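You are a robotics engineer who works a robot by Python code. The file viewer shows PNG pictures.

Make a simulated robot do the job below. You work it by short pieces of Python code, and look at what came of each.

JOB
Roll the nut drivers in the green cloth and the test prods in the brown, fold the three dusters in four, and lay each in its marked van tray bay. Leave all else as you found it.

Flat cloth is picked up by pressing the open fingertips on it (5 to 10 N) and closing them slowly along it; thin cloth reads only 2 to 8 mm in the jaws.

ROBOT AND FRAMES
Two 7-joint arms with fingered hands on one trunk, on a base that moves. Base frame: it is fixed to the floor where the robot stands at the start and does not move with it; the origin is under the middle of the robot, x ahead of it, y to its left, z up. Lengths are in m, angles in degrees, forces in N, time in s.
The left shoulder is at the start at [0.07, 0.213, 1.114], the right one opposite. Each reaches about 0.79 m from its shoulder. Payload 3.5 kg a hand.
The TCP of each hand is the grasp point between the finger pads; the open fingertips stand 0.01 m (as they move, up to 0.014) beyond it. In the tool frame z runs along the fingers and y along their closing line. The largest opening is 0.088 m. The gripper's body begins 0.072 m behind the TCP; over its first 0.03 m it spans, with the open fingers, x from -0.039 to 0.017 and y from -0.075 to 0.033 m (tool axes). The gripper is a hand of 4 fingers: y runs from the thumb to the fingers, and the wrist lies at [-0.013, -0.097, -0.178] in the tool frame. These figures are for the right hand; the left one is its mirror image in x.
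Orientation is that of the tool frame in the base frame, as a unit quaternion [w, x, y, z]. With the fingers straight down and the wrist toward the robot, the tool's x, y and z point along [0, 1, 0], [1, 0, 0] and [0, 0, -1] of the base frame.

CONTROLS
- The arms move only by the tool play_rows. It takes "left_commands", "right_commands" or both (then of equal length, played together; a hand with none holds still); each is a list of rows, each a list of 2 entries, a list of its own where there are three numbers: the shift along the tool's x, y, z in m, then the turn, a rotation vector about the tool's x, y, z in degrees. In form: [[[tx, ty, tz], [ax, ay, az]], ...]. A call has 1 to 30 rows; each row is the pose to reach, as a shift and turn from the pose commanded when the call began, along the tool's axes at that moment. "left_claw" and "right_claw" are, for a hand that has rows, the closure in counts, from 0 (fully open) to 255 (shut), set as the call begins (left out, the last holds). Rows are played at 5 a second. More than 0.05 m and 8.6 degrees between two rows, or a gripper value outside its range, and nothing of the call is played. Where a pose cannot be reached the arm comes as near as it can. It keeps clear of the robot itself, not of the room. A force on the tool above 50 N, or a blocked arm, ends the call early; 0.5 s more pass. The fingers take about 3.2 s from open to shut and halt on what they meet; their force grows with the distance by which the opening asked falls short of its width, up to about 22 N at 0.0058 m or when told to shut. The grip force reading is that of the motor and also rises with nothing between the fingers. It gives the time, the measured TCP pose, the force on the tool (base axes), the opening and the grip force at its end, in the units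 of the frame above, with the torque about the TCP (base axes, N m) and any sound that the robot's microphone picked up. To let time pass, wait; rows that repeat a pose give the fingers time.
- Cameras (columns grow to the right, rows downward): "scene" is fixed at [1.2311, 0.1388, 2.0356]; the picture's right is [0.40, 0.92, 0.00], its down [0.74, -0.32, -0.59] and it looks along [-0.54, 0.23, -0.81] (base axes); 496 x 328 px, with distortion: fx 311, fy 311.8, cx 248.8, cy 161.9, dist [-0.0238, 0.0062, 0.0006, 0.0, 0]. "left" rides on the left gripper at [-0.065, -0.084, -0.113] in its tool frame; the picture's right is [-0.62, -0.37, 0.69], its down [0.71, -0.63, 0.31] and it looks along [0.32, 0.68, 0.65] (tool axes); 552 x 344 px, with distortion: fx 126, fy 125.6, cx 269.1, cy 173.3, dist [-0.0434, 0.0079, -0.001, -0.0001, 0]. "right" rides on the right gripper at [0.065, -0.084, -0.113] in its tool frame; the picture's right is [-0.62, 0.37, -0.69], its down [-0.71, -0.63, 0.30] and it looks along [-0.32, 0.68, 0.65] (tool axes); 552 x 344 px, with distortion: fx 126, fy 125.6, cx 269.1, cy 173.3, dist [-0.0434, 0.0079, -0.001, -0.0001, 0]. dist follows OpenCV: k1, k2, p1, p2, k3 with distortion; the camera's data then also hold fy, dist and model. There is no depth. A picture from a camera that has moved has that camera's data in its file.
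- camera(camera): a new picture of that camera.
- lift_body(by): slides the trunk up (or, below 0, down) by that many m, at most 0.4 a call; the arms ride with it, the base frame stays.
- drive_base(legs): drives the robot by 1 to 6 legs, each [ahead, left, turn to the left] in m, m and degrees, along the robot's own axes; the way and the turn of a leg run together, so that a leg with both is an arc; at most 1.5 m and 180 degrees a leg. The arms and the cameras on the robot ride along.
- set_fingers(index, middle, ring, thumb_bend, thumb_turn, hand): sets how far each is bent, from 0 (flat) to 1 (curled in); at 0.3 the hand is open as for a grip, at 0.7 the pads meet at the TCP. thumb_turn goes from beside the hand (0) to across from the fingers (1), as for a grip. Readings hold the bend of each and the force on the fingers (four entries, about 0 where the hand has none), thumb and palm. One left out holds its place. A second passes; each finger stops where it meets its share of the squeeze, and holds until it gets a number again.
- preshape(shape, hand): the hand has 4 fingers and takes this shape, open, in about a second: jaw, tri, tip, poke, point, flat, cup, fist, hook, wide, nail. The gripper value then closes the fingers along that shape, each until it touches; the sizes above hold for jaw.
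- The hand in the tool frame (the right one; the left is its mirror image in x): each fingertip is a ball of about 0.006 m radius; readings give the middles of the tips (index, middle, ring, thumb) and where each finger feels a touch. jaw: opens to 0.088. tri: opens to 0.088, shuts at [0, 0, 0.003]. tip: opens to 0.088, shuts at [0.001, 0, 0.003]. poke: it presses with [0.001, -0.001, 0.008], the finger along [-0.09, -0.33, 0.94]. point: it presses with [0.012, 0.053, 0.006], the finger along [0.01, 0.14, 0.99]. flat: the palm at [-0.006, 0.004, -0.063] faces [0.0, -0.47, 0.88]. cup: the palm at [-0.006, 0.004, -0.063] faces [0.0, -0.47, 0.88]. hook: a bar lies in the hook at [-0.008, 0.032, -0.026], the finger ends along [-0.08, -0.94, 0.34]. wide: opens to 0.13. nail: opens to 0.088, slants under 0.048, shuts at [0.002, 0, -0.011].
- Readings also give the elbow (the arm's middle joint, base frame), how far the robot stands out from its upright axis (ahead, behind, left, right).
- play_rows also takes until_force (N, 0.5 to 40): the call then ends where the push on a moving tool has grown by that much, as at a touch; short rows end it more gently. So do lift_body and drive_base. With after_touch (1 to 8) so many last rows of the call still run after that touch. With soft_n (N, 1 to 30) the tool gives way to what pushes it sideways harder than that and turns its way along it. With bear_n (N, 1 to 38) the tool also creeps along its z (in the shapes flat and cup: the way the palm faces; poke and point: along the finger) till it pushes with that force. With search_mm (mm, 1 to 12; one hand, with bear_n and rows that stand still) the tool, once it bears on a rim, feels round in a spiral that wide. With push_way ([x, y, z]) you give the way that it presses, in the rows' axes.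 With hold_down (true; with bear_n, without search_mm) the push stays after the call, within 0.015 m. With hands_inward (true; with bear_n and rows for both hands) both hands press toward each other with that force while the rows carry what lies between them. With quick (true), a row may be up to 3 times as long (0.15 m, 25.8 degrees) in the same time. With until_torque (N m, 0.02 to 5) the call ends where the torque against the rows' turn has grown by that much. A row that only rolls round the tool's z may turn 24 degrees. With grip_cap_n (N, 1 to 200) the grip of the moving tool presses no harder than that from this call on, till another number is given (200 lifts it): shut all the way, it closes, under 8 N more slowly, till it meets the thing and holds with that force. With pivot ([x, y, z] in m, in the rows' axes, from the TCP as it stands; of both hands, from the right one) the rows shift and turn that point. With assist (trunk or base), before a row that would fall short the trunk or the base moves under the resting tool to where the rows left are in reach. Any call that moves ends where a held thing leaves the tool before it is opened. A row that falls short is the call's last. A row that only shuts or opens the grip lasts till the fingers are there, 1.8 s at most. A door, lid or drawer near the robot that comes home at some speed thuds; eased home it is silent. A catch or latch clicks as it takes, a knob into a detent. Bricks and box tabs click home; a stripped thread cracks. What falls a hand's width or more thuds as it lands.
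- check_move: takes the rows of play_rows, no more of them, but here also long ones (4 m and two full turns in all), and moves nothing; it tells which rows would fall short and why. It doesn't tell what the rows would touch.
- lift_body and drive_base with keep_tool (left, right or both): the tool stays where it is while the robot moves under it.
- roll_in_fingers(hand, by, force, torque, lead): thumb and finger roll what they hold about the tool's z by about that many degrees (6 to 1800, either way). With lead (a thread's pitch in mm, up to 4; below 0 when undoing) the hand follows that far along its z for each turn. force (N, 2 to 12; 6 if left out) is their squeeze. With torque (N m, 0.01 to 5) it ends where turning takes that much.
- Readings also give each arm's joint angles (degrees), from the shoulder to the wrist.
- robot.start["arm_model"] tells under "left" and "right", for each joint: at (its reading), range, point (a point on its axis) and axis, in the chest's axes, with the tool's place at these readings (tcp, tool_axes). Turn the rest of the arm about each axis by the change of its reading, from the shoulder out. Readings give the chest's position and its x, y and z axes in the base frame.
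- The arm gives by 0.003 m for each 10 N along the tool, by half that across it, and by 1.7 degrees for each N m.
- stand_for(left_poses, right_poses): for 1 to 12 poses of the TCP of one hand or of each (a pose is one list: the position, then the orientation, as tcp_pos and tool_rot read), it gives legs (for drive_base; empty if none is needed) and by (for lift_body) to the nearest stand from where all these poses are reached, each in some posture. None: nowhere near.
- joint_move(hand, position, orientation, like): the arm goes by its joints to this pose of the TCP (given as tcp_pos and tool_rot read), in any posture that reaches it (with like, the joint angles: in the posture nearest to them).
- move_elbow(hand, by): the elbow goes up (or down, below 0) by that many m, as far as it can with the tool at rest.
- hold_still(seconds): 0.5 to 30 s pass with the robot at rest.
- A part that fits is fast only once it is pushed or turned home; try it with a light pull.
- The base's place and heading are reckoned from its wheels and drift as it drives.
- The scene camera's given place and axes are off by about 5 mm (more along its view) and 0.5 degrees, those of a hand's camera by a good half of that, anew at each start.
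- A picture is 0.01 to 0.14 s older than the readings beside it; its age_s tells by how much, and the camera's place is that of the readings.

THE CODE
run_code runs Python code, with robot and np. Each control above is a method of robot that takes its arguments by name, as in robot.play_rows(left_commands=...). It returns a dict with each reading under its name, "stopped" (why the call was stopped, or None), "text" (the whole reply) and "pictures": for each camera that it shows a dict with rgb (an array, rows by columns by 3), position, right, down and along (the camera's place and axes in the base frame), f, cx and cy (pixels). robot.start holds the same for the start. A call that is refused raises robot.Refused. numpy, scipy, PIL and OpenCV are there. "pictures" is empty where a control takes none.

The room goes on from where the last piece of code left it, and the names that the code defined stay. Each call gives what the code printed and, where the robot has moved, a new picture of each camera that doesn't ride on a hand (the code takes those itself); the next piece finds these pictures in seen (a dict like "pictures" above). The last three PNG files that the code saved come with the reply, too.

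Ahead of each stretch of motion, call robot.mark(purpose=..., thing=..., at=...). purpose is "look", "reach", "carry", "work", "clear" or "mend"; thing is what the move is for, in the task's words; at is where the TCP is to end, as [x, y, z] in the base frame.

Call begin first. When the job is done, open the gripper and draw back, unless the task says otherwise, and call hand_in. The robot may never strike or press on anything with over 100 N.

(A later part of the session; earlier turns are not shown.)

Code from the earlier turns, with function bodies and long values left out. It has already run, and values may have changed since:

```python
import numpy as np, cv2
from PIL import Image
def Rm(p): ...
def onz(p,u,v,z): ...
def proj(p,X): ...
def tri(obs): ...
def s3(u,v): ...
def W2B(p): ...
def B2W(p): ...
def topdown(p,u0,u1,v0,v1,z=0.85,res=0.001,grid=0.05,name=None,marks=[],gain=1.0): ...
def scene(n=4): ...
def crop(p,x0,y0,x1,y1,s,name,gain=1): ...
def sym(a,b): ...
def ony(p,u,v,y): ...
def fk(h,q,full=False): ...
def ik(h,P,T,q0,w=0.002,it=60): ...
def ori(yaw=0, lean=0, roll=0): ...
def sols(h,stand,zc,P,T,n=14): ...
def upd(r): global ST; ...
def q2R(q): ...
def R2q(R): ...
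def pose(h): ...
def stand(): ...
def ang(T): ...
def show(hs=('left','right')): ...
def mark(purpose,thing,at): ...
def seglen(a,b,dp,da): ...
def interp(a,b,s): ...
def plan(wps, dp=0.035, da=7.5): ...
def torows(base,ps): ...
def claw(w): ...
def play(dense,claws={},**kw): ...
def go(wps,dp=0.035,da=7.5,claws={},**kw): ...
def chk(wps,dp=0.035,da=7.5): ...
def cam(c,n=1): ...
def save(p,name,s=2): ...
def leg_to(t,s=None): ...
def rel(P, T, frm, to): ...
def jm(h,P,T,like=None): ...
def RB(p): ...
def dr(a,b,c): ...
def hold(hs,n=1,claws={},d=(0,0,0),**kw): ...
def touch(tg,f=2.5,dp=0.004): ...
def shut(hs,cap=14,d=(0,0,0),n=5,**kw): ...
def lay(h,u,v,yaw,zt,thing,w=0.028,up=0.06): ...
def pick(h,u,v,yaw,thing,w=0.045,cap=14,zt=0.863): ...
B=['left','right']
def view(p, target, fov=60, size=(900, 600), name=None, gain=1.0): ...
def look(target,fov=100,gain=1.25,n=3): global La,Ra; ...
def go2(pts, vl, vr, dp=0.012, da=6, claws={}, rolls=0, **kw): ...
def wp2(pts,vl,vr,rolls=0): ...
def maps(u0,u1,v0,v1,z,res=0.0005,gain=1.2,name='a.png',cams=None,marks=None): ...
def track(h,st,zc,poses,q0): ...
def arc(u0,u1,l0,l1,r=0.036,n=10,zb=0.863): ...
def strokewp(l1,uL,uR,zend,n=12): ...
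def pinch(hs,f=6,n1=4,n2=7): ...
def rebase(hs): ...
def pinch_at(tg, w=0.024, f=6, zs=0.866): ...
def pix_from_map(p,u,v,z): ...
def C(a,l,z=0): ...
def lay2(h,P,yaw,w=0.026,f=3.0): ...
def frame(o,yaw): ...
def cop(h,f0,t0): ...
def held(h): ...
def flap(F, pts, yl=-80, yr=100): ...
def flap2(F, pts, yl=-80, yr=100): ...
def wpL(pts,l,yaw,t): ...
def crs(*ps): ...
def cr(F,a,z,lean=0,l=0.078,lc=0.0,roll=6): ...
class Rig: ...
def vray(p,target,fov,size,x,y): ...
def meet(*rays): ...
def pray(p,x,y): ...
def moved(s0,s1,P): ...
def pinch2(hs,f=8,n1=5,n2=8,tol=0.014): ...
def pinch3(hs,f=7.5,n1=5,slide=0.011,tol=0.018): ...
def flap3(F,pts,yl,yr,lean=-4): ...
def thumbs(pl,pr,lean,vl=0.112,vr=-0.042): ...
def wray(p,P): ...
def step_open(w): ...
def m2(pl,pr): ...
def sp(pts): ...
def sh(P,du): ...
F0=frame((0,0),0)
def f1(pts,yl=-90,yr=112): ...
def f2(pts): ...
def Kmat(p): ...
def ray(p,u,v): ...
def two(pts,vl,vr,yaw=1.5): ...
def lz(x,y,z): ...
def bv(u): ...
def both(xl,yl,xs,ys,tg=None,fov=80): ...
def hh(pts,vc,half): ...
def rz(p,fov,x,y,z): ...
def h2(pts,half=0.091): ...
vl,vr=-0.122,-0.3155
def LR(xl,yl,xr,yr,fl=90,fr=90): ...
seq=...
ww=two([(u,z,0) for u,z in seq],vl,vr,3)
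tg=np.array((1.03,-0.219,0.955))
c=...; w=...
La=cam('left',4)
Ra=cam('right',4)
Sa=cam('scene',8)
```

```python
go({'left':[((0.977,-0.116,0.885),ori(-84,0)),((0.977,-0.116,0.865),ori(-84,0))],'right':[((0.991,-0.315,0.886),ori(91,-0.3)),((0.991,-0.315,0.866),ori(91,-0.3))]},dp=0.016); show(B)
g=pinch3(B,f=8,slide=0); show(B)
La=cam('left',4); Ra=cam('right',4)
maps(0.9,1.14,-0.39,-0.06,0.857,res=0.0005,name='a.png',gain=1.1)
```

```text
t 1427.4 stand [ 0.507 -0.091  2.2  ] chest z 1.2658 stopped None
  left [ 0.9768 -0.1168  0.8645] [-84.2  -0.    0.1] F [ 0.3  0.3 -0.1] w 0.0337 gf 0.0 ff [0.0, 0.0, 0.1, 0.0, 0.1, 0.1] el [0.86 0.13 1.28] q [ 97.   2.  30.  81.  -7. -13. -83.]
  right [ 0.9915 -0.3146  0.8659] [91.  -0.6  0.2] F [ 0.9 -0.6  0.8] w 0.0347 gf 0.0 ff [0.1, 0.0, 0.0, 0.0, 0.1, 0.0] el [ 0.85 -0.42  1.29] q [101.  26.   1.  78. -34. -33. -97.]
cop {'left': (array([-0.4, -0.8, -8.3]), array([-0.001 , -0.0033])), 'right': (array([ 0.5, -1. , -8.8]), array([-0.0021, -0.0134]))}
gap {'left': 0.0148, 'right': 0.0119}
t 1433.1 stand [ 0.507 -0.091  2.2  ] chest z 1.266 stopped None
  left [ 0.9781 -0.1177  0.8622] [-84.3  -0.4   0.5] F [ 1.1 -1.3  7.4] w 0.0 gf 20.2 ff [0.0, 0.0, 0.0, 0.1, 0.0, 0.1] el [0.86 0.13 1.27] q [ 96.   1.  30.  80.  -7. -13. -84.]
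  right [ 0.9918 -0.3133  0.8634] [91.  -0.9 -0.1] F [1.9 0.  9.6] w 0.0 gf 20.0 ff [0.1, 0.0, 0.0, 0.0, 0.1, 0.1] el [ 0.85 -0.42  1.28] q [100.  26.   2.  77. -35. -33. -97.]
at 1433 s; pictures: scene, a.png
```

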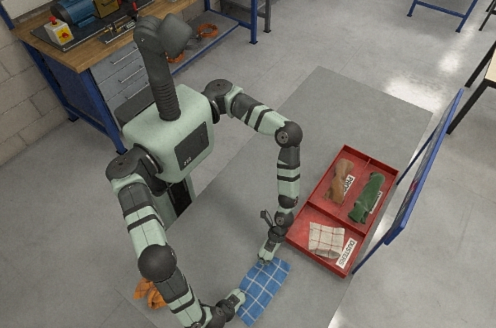

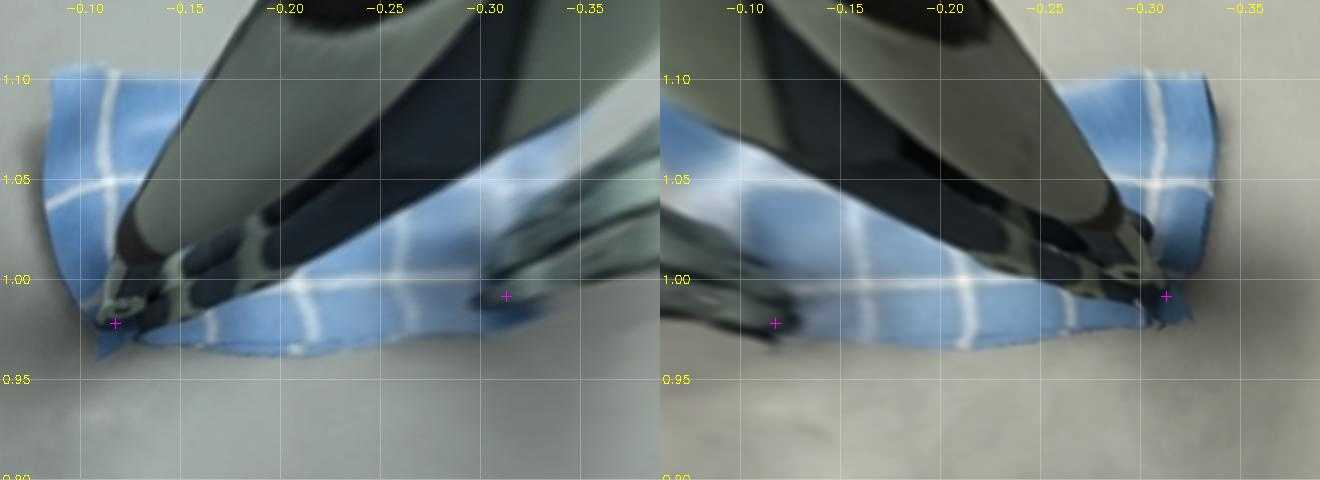

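```python
mark('mend','blue duster',(1.0,-0.216,1.14))
def h2(pts,half=0.097,k=0.006):
    return {'left':[((u-k,vc+half,z),F0.tilt(ori(-y+3,0),l)) for u,vc,z,y,l in pts],'right':[((u+k,vc-half,z+0.001),F0.tilt(ori(y+3,0),l)) for u,vc,z,y,l in pts]}
w=h2([(0.986,-0.2155,0.89,87,0),(0.99,-0.216,0.97,85,-3),(1.0,-0.216,1.06,81,-8),(1.0,-0.216,1.14,78,-12)])
c=chk(w); print(c[:300])
if c.startswith('every'):
    go({h:w[h][:2] for h in B},dp=0.016); print([held(h) for h in B])
    La=cam('left',2); Ra=cam('right',2)
    a=view(La,(1.04,-0.19,0.89),fov=80,size=(700,500),gain=1.5); b=view(Ra,(1.04,-0.22,0.89),fov=80,size=(700,500),gain=1.5); Image.fromarray(np.concatenate([a,b],1)).save('c.png')
    go({h:w[h][2:] for h in B},dp=0.018); show(B); print([held(h) for h in B])
La=cam('left',4); Ra=cam('right',4); Sa=cam('scene',4)
tg=np.array((1.01,-0.216,1.0))
view(La,tg,fov=90,name='a.png',gain=1.4); view(Ra,tg,fov=90,name='b.png',gain=1.4)
```

```text
every row is in reach
left fingertips at the last pose, as now bent (base frame): [[0.918, 0.406, 1.132], [0.923, 0.417, 1.134], [0.929, 0.43, 1.139], [0.909, 0.419, 1.132]]
right fingertips at the last pose, as now bent (base frame): [[1.011, 0.267, 1.133], [1.027, 0.268, 1.135], [1.04, 0.27, 1.142
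[0.0146, 0.0112]
t 1438.4 stand [ 0.507 -0.091  2.2  ] chest z 1.2672 stopped None
  left [ 0.9931 -0.1189  1.14  ] [-75.6  -3.1  11.5] F [ 0.5 -0.7 -0.1] w 0.0 gf 20.9 ff [0.0, 0.0, 0.0, 0.0, 0.0, 0.0] el [0.78 0.16 1.47] q [139.  10.  40. 106.   4. -12. -65.]
  right [ 1.0052 -0.3137  1.1409] [ 81.2  -1.8 -12. ] F [ 0.1 -0.2  0.5] w 0.0 gf 20.1 ff [0.0, 0.0, 0.0, 0.0, 0.0, 0.0] el [ 0.73 -0.42  1.49] q [153.  24. -10. 106. -30. -35. -86.]
[0.0146, 0.0112]
at 1439 s; pictures: scene, c.png, a.png, b.png
```

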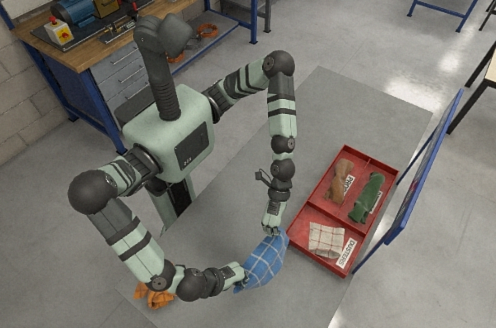

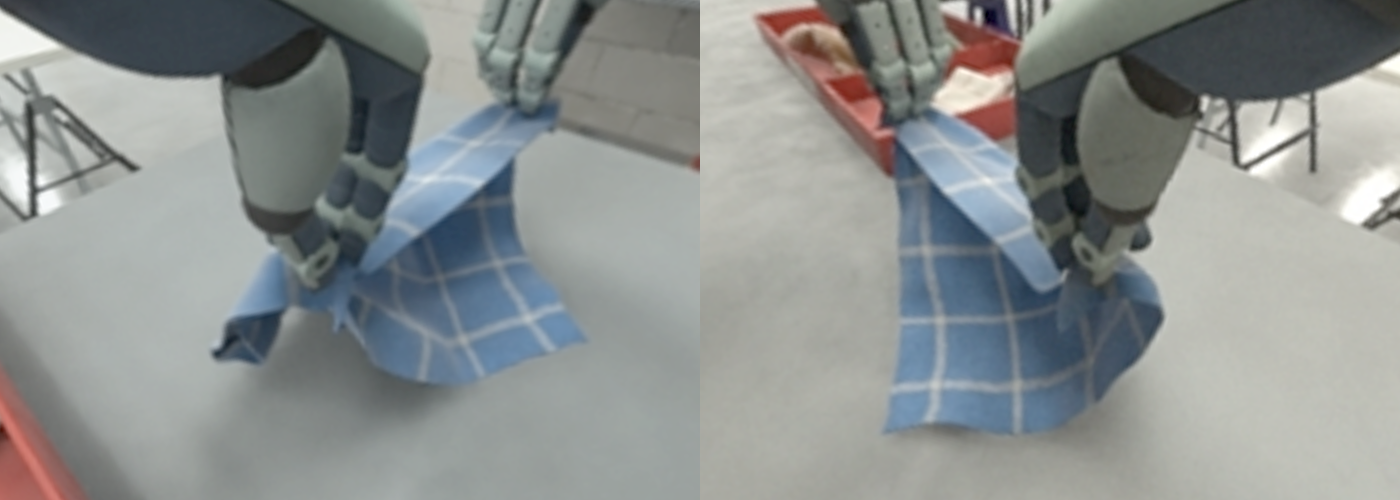

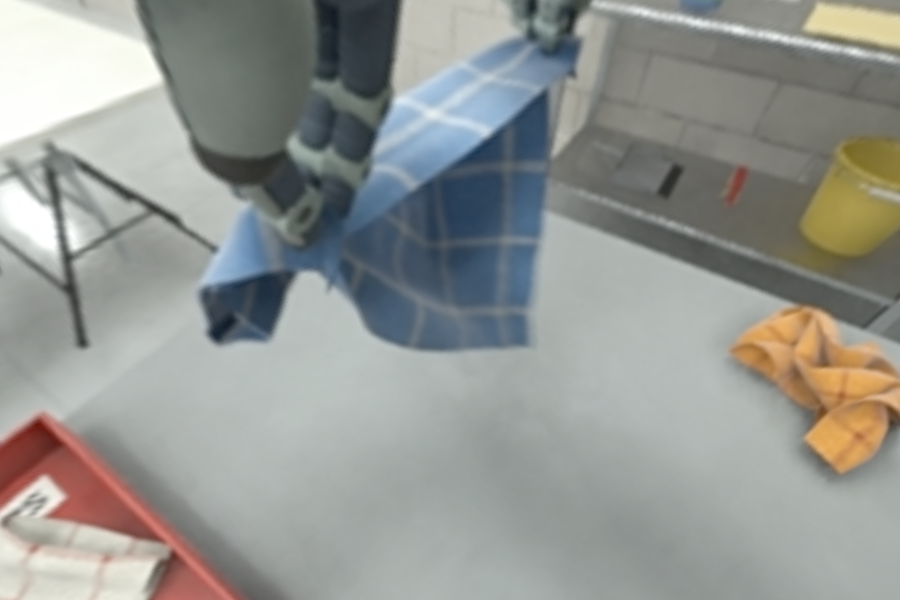

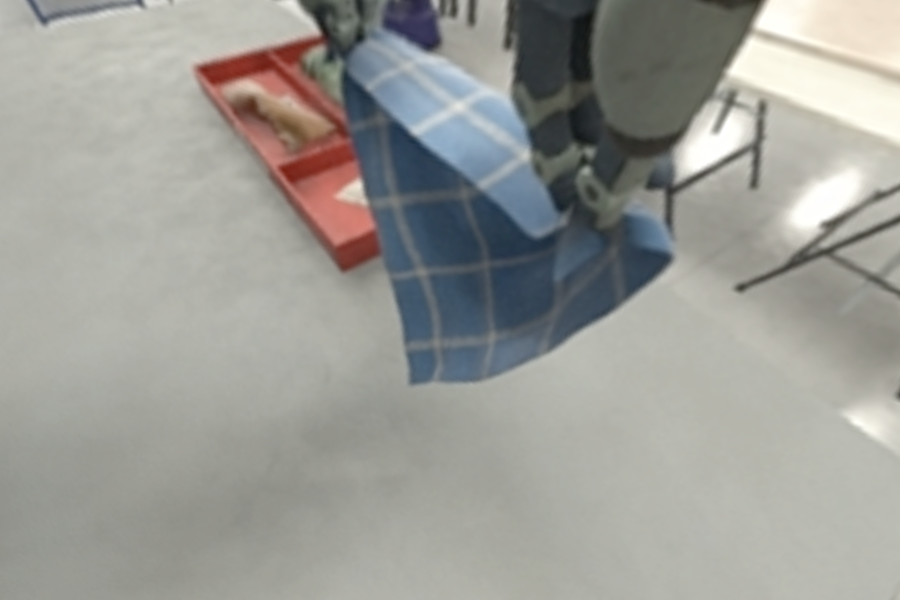

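```python
mark('mend','blue duster',(0.835,-0.21,0.872))
w=h2([(1.06,-0.213,1.125,76,-17),(1.08,-0.212,1.075,76,-18),(1.055,-0.212,1.045,78,-17),(0.995,-0.211,1.0,81,-13),(0.925,-0.21,0.95,84,-8),(0.87,-0.21,0.905,86,-4),(0.835,-0.21,0.872,87,0)])
c=chk(w); print(c[:300])
if c.startswith('every'):
    go(w,dp=0.015); show(B); print([held(h) for h in B])
La=cam('left',4); Ra=cam('right',4); Sa=cam('scene',6)
topdown(Sa,0.72,1.12,-0.45,-0.07,z=0.857,res=0.0005,name='b.png',gain=1.1)
```

```text
every row is in reach
left fingertips at the last pose, as now bent (base frame): [[0.772, 0.324, 0.868], [0.779, 0.334, 0.867], [0.787, 0.347, 0.87], [0.766, 0.337, 0.869]]
right fingertips at the last pose, as now bent (base frame): [[0.865, 0.184, 0.87], [0.881, 0.187, 0.869], [0.895, 0.191, 0.87
t 1447.4 stand [ 0.507 -0.091  2.2  ] chest z 1.267 stopped None
  left [ 0.8286 -0.1128  0.8721] [-83.7   0.1   0. ] F [ 0.3 -0.3  0.3] w 0.0 gf 20.2 ff [0.1, 0.1, 0.1, 0.0, 0.0, 0.0] el [0.86 0.13 1.3 ] q [102.   3.  28. 115.  -9.  16. -85.]
  right [ 0.841  -0.3072  0.8728] [89.9 -0.3  0. ] F [ 0.7 -0.1  0.9] w 0.0 gf 19.8 ff [0.1, 0.1, 0.0, 0.1, 0.0, 0.0] el [ 0.84 -0.43  1.34] q [ 111.   27.  -12.  116.  -36.  -10. -116.]
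[0.0146, 0.01]
at 1448 s; pictures: scene, b.png
```

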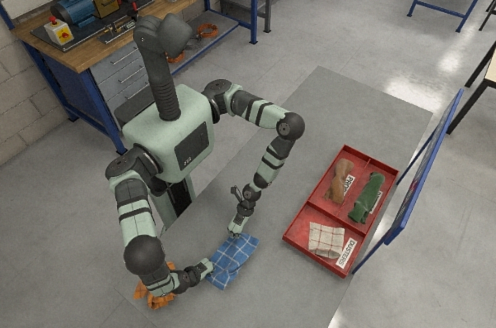

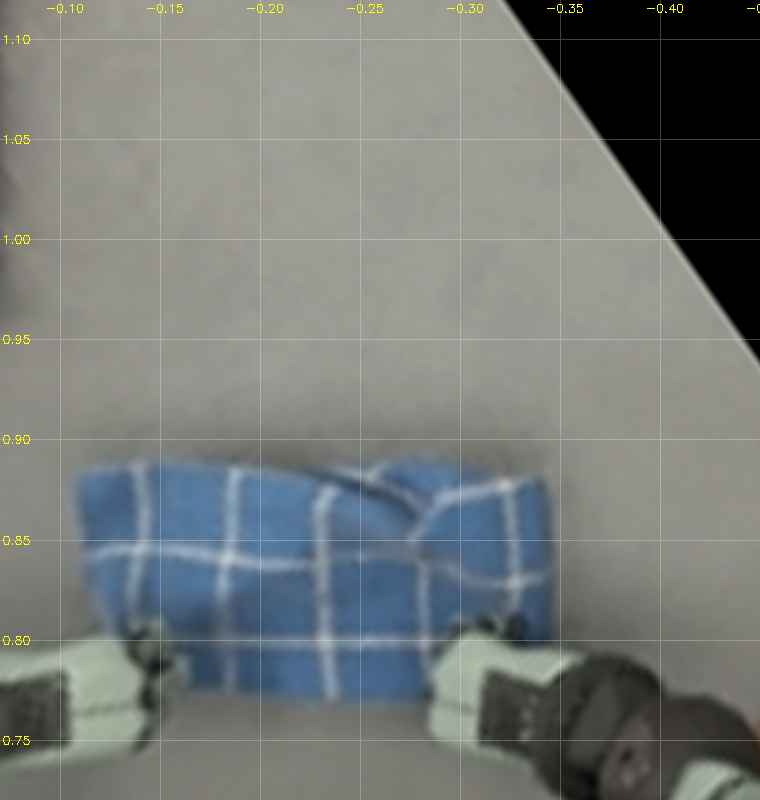

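```python
La=cam('left',8); Ra=cam('right',8)
maps(0.74,1.0,-0.39,-0.04,0.857,res=0.0005,name='a.png',gain=1.3)
view(La,(0.86,-0.2,0.86),fov=90,name='b.png',gain=1.4); view(Ra,(0.86,-0.22,0.86),fov=90,name='c.png',gain=1.4)
```

```text
at 1448 s; pictures: a.png, b.png, c.png
```

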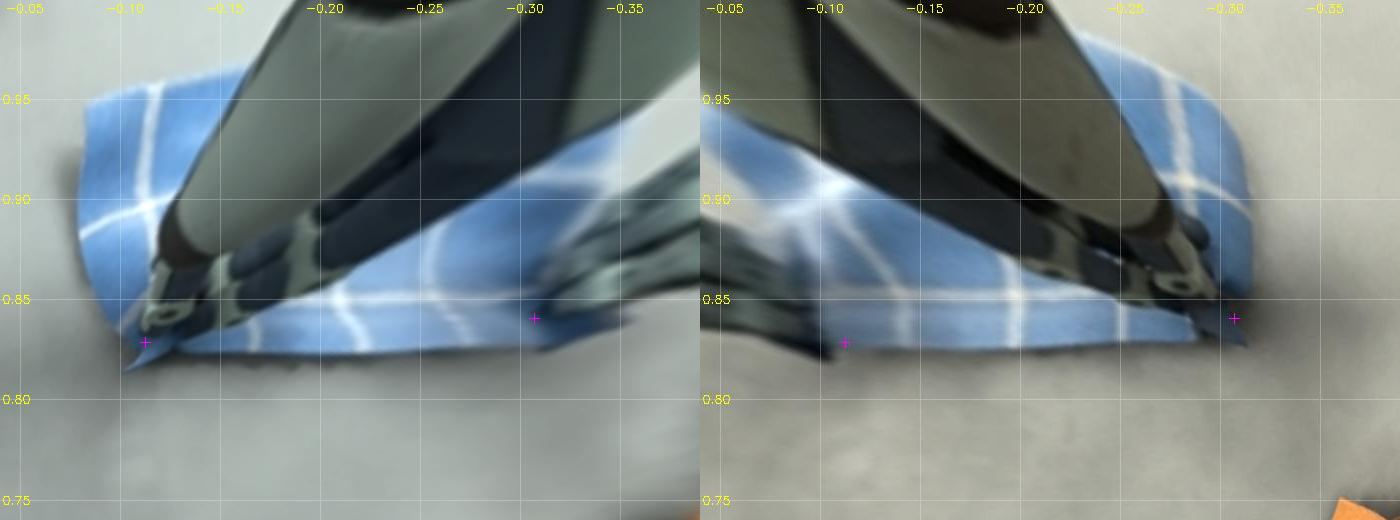

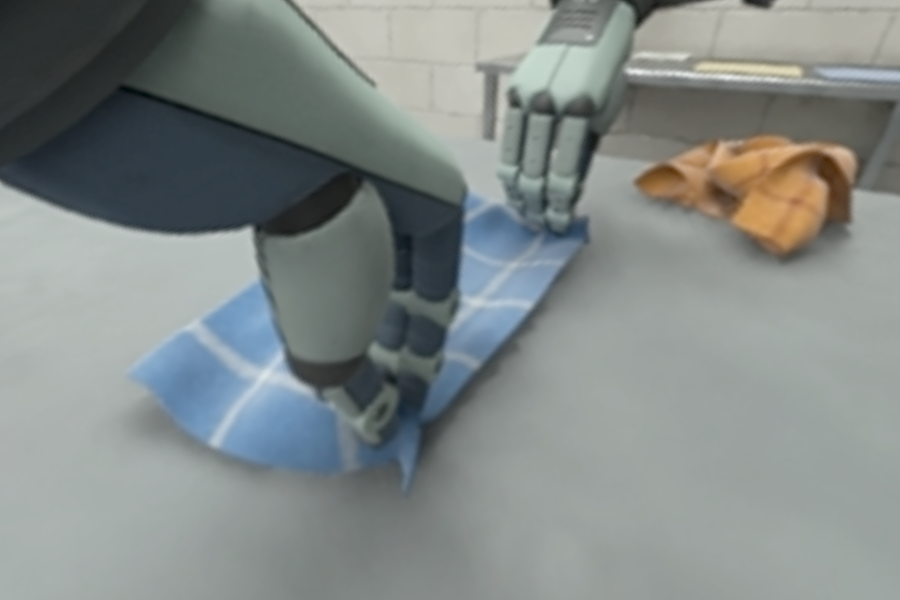

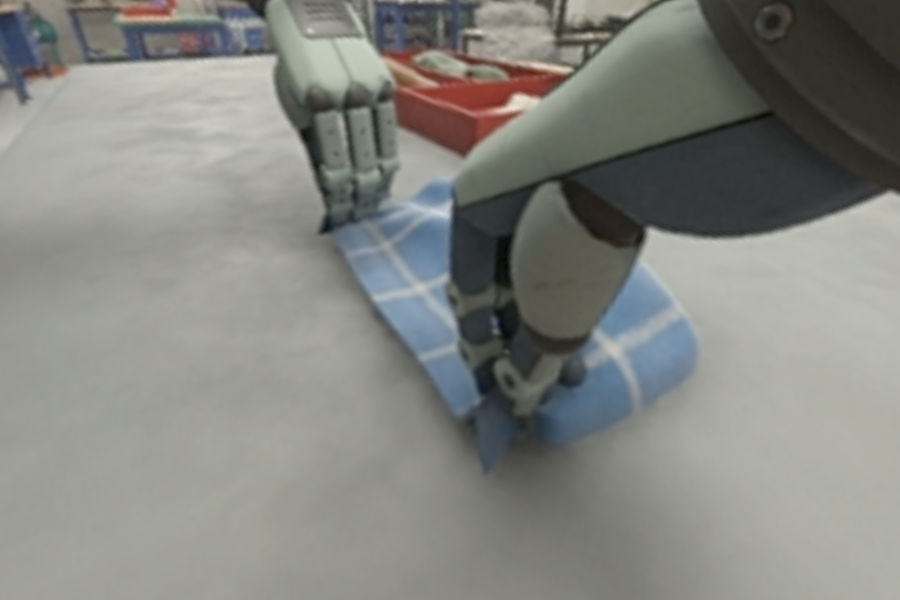

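```python
mark('look','blue duster',(0.86,-0.21,0.925))
w=h2([(0.842,-0.21,0.895,87,0),(0.862,-0.21,0.925,86,-3)])
go(w,dp=0.014); show(B)
La=cam('left',8); Ra=cam('right',8)
maps(0.74,1.0,-0.39,-0.04,0.856,res=0.0005,name='a.png',gain=1.4)
view(La,(0.88,-0.2,0.87),fov=90,name='b.png',gain=1.5); view(Ra,(0.88,-0.22,0.87),fov=90,name='c.png',gain=1.5)
```

```text
t 1449.1 stand [ 0.507 -0.091  2.2  ] chest z 1.2659 stopped None
  left [ 0.8556 -0.1133  0.9249] [-83.   -0.4   3. ] F [ 0.4 -0.3 -0.1] w 0.0 gf 20.2 ff [0.0, 0.1, 0.1, 0.0, 0.0, 0.0] el [0.85 0.14 1.35] q [112.   5.  32. 119.  -5.  14. -82.]
  right [ 0.8679 -0.3069  0.9271] [89.3  0.2 -3.2] F [ 0.5 -0.4  1. ] w 0.0 gf 20.0 ff [0.0, 0.1, 0.1, 0.1, 0.0, 0.0] el [ 0.82 -0.43  1.39] q [ 124.   26.  -15.  120.  -34.  -13. -114.]
at 1449 s; pictures: scene, a.png, b.png, c.png
```

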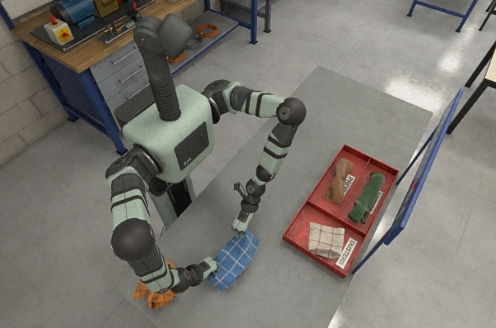

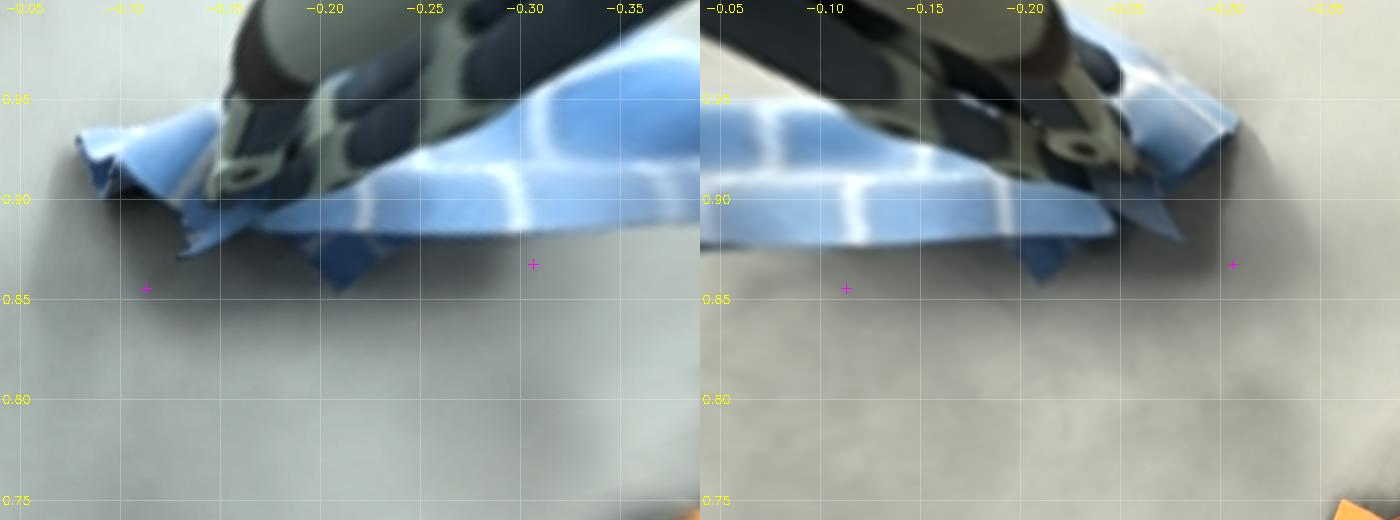

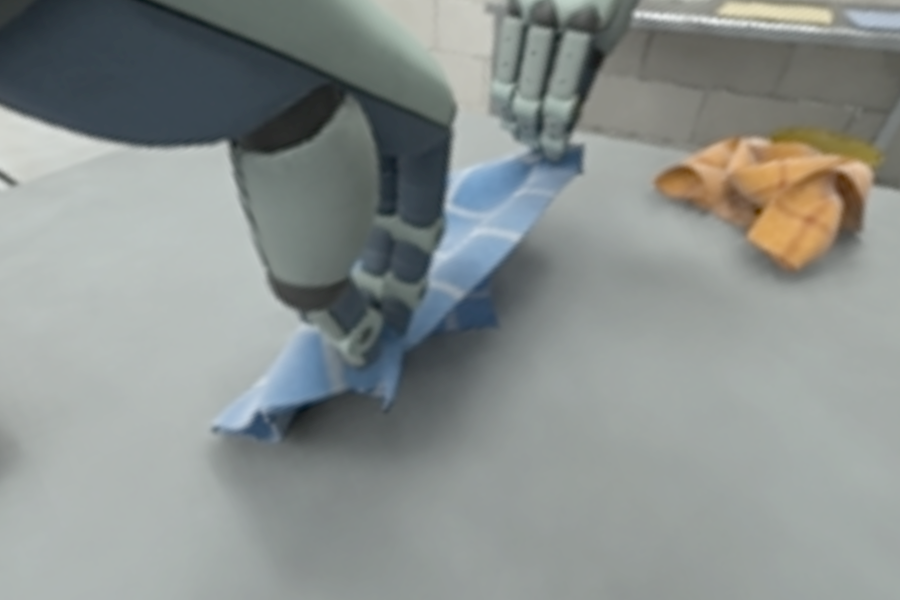

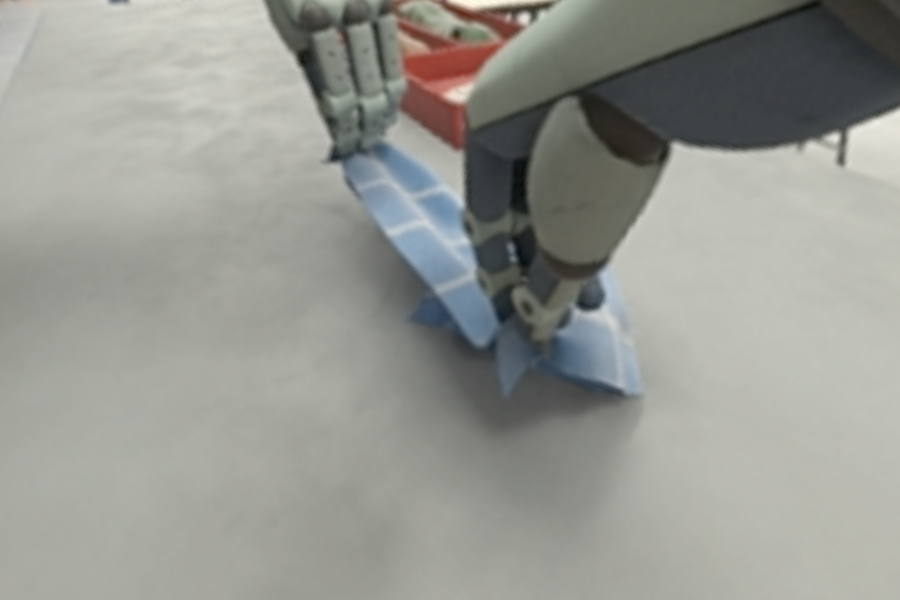

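```python
mark('mend','blue duster',(0.915,-0.21,1.135))
w=h2([(0.885,-0.21,0.98,84,-5),(0.905,-0.21,1.07,80,-7),(0.915,-0.21,1.135,76,-8)])
c=chk(w); print(c[:300])
if c.startswith('every'):
    go(w,dp=0.018); show(B); print([held(h) for h in B])
La=cam('left',4); Ra=cam('right',4); Sa=cam('scene',6)
tg=np.array((0.93,-0.21,1.0))
view(La,tg,fov=90,name='a.png',gain=1.4); view(Ra,tg,fov=90,name='b.png',gain=1.4); crop(Sa,190,210,300,318,7,'c.png',1.2)
```

```text
every row is in reach
left fingertips at the last pose, as now bent (base frame): [[0.841, 0.367, 1.132], [0.846, 0.379, 1.132], [0.852, 0.392, 1.137], [0.833, 0.379, 1.133]]
right fingertips at the last pose, as now bent (base frame): [[0.937, 0.228, 1.132], [0.953, 0.224, 1.134], [0.966, 0.228, 1.
t 1452.5 stand [ 0.507 -0.091  2.2  ] chest z 1.2672 stopped None
  left [ 0.9097 -0.1127  1.1348] [-73.4  -2.3   7.4] F [ 0.4 -0.3 -0.3] w 0.0 gf 20.1 ff [0.0, 0.0, 0.0, 0.0, 0.1, 0.0] el [0.75 0.18 1.5 ] q [146.  14.  42. 123.   6.  -5. -57.]
  right [ 0.9207 -0.3074  1.135 ] [79.  -1.6 -8. ] F [ 0.5 -0.1  0.8] w 0.0 gf 19.9 ff [0.0, 0.1, 0.0, 0.1, 0.0, 0.0] el [ 0.69 -0.41  1.52] q [163.  19. -21. 124. -33. -30. -88.]
[0.0146, 0.01]
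at 1453 s; pictures: scene, a.png, b.png, c.png
```

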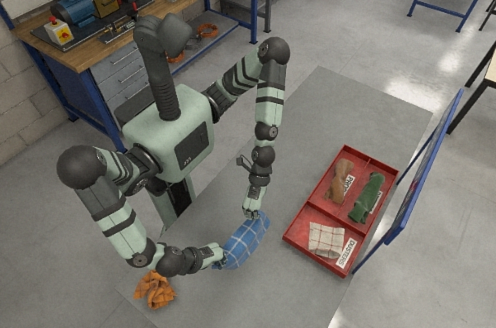

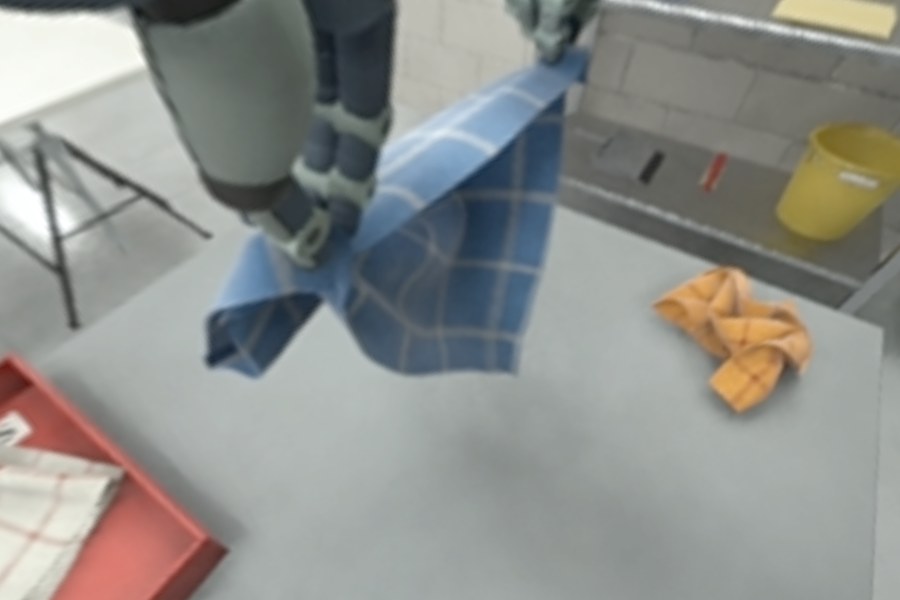

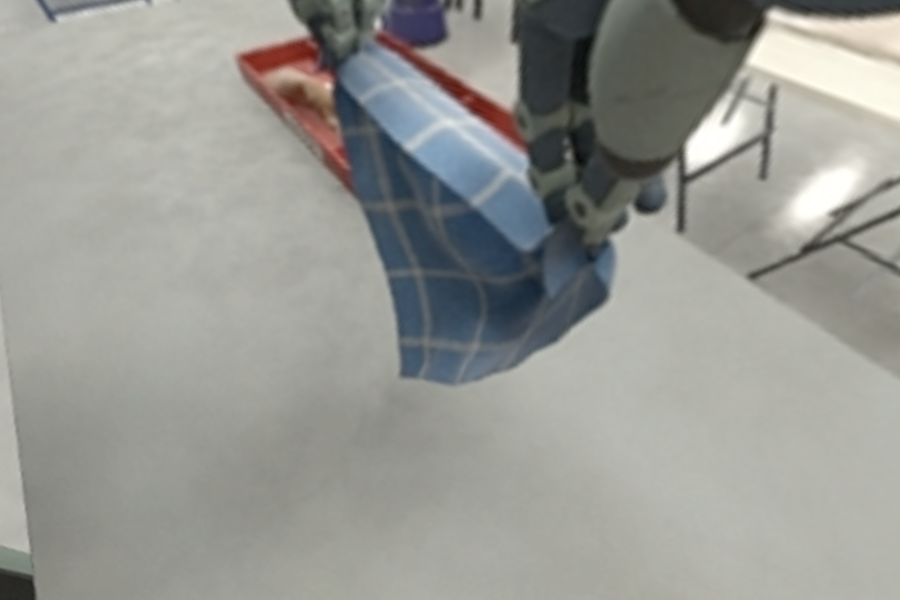

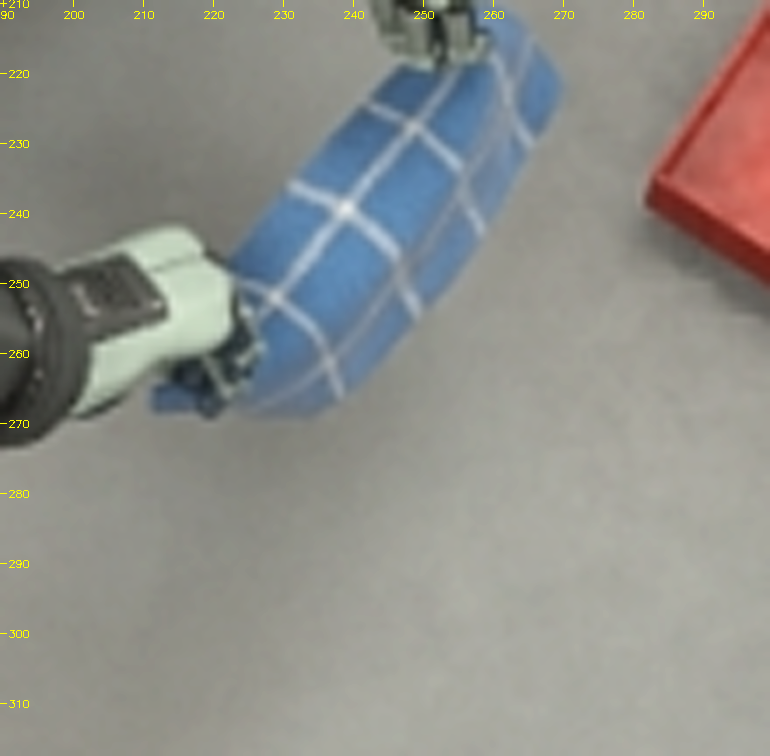

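```python
def LR(xl,yl,xr,yr,fl=90,fr=90): return meet(vray(La,tg,fl,(900,600),xl,yl),vray(Ra,tg,fr,(900,600),xr,yr))
print(LR(517,372,401,376)); print(LR(498,340,425,346))
La=cam('left',10); Ra=cam('right',10)
view(La,pose('left')[0]+[0.02,0,-0.04],fov=55,name='a.png',gain=1.6); view(Ra,pose('left')[0]+[0.0,0,-0.04],fov=35,name='b.png',gain=1.6); view(La,pose('right')[0]+[0.0,0,-0.04],fov=35,name='c.png',gain=1.6)
```

```text
(array([ 0.8791, -0.2182,  0.9512]), [0.0045, 0.0045])
(array([ 0.8991, -0.2192,  0.9744]), [0.0051, 0.0051])
at 1453 s; pictures: a.png, b.png, c.png
```

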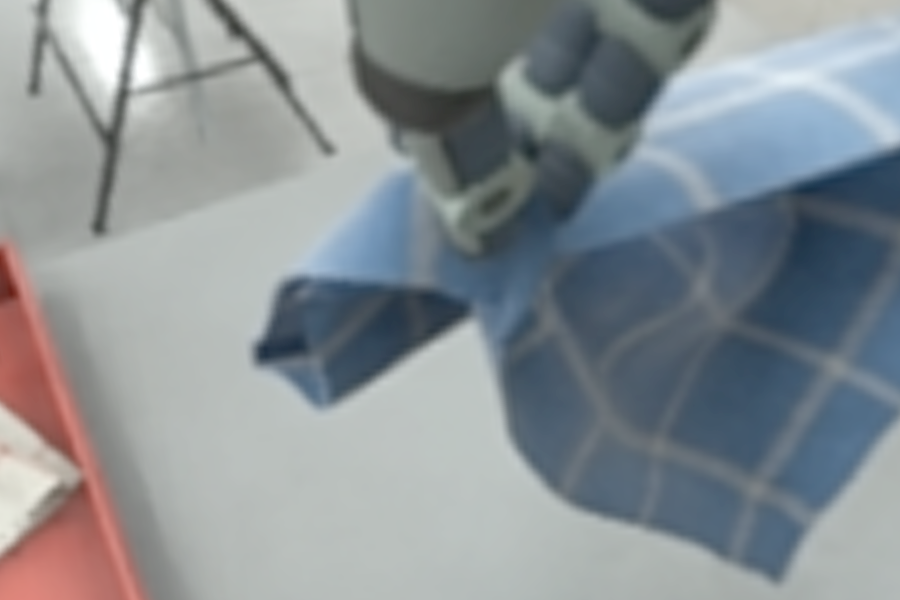

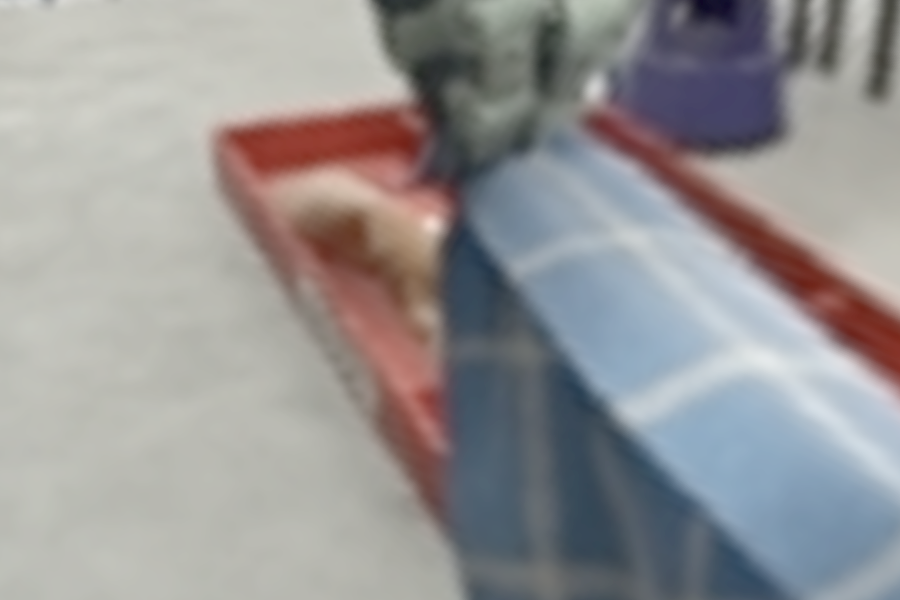

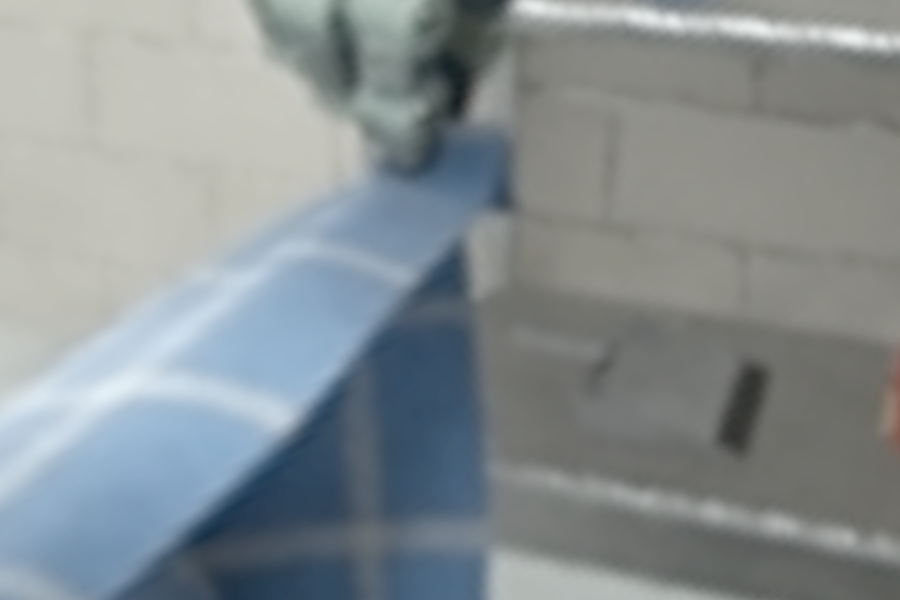

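```python
mark('mend','blue duster',(0.865,-0.06,0.872))
w=h2([(0.885,-0.22,1.085,80,-3),(0.87,-0.22,1.035,82,0),(0.868,-0.195,1.005,83,0),(0.866,-0.145,0.97,84,0),(0.865,-0.085,0.935,85,0)])
c=chk(w); print(c[:300])
if c.startswith('every'):
    go(w,dp=0.014); show(B); print([held(h) for h in B])
La=cam('left',4); Ra=cam('right',4); Sa=cam('scene',6)
tg=np.array((0.89,-0.09,0.87))
view(La,tg,fov=90,name='a.png',gain=1.4); view(Ra,tg,fov=90,name='b.png',gain=1.4); maps(0.76,1.02,-0.28,0.08,0.856,res=0.0005,name='c.png',gain=1.4)
```

```text
every row is in reach
left fingertips at the last pose, as now bent (base frame): [[0.732, 0.447, 0.932], [0.739, 0.458, 0.931], [0.746, 0.47, 0.934], [0.725, 0.46, 0.933]]
right fingertips at the last pose, as now bent (base frame): [[0.827, 0.307, 0.933], [0.844, 0.306, 0.933], [0.856, 0.313, 0.93
t 1459.0 stand [ 0.507 -0.091  2.2  ] chest z 1.267 stopped None
  left [0.8595 0.0121 0.9354] [-81.8   0.2   0.3] F [ 0.  -0.1 -0.3] w 0.0 gf 20.0 ff [0.0, 0.0, 0.0, 0.0, 0.0, 0.0] el [0.81 0.25 1.37] q [118.  25.  18. 124.  -9.   1. -97.]
  right [ 0.871  -0.1818  0.9368] [88.1 -0.   0.1] F [ 0.3 -0.1  1. ] w 0.0 gf 19.7 ff [0.0, 0.0, 0.0, 0.1, 0.0, 0.0] el [ 0.85 -0.35  1.39] q [122.  11.   2. 122. -30.  -2. -94.]
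[0.0146, 0.01]
at 1459 s; pictures: scene, a.png, b.png, c.png
```

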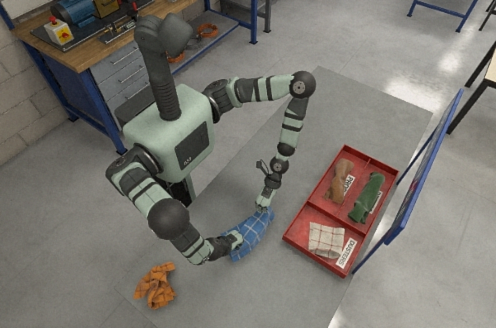

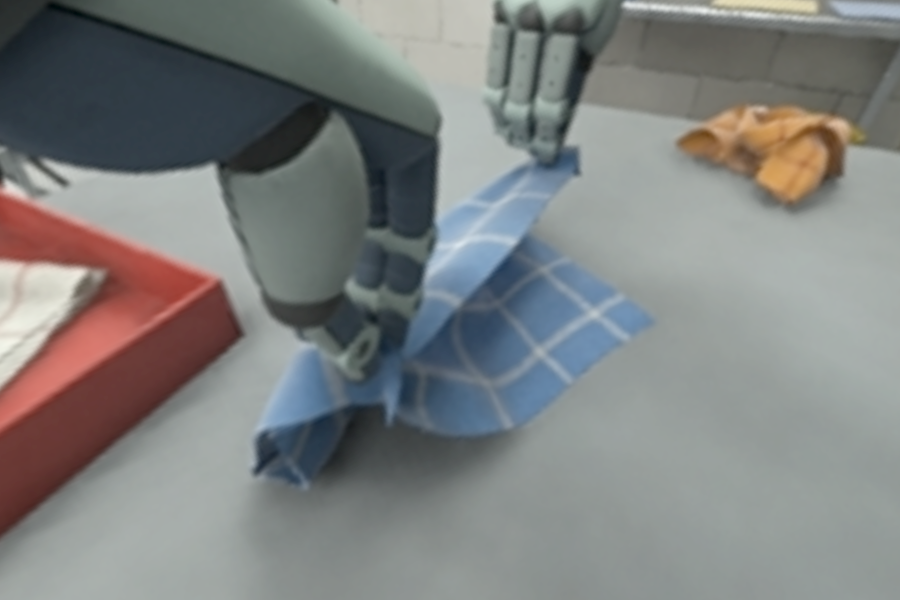

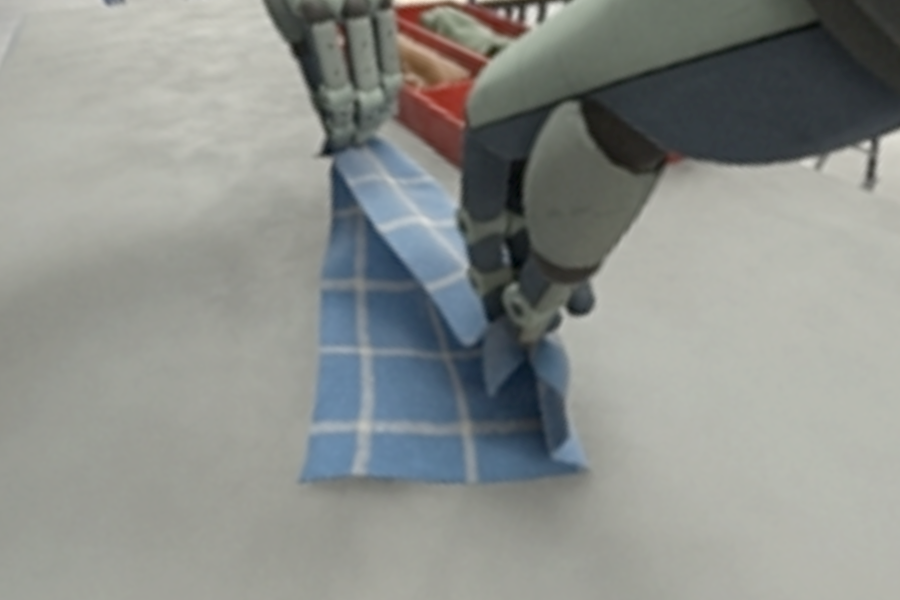

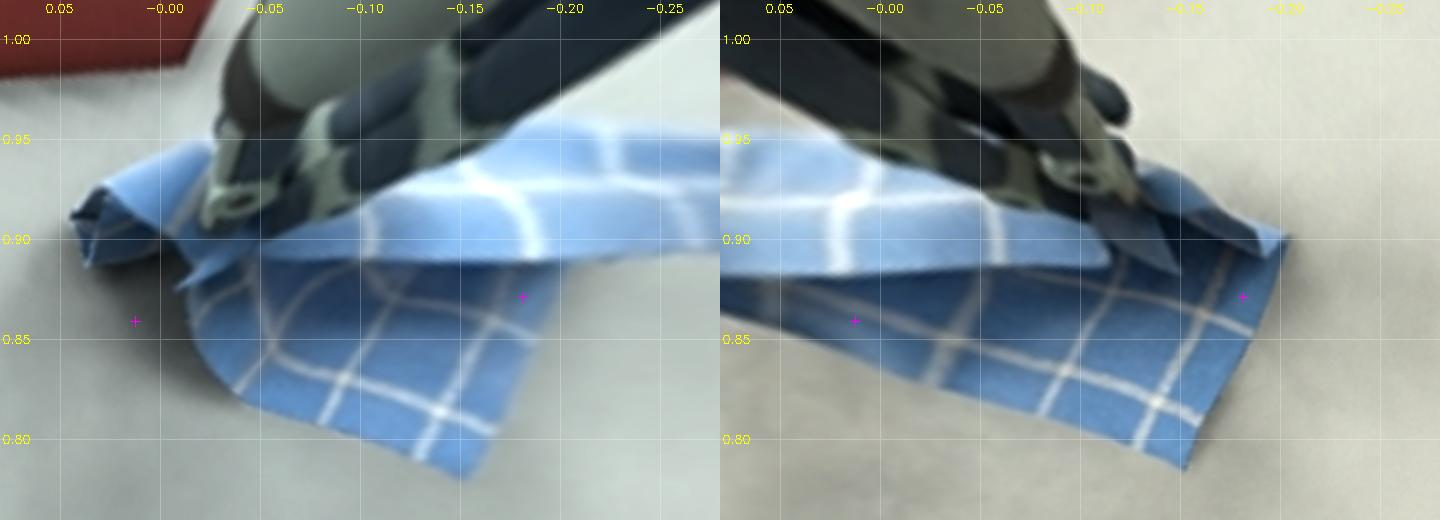

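```python
w={'left':[((0.85,0.045,0.915),ori(-88,0)),((0.842,0.072,0.89),ori(-95,0))],'right':[((0.842,-0.149,0.92),ori(82,0)),((0.814,-0.121,0.897),ori(76,0))]}
c=chk(w); print(c[:300])
if c.startswith('every'):
    go(w,dp=0.012); show(B); print([held(h) for h in B])
La=cam('left',4); Ra=cam('right',4); Sa=cam('scene',6)
tg=np.array((0.85,-0.03,0.87))
view(Ra,tg,fov=100,name='b.png',gain=1.4); maps(0.73,1.0,-0.22,0.13,0.856,res=0.0005,name='c.png',gain=1.4)
topdown(Sa,0.68,1.0,-0.28,0.1,z=0.858,res=0.0005,name='a.png',gain=1.1)
```

```text
every row is in reach
left fingertips at the last pose, as now bent (base frame): [[0.684, 0.488, 0.887], [0.693, 0.497, 0.886], [0.703, 0.508, 0.888], [0.68, 0.502, 0.887]]
right fingertips at the last pose, as now bent (base frame): [[0.749, 0.332, 0.894], [0.765, 0.327, 0.894], [0.779, 0.332, 0.8
t 1461.1 stand [ 0.507 -0.091  2.2  ] chest z 1.2671 stopped None
  left [0.842  0.0721 0.8898] [-94.9  -0.2  -0.2] F [ 0.3 -0.2  0. ] w 0.0 gf 20.2 ff [0.0, 0.0, 0.0, 0.1, 0.1, 0.1] el [0.81 0.27 1.34] q [ 112.   29.    9.  117.  -13.  -12. -117.]
  right [ 0.8145 -0.1199  0.8972] [75.9 -0.2 -0.1] F [ 0.9 -0.2  1. ] w 0.0 gf 20.0 ff [0.1, 0.0, 0.0, 0.0, 0.0, 0.0] el [ 0.87 -0.31  1.34] q [110.   4.  12. 130. -26.  27. -85.]
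[0.0146, 0.01]
at 1461 s; pictures: scene, b.png, c.png, a.png
```

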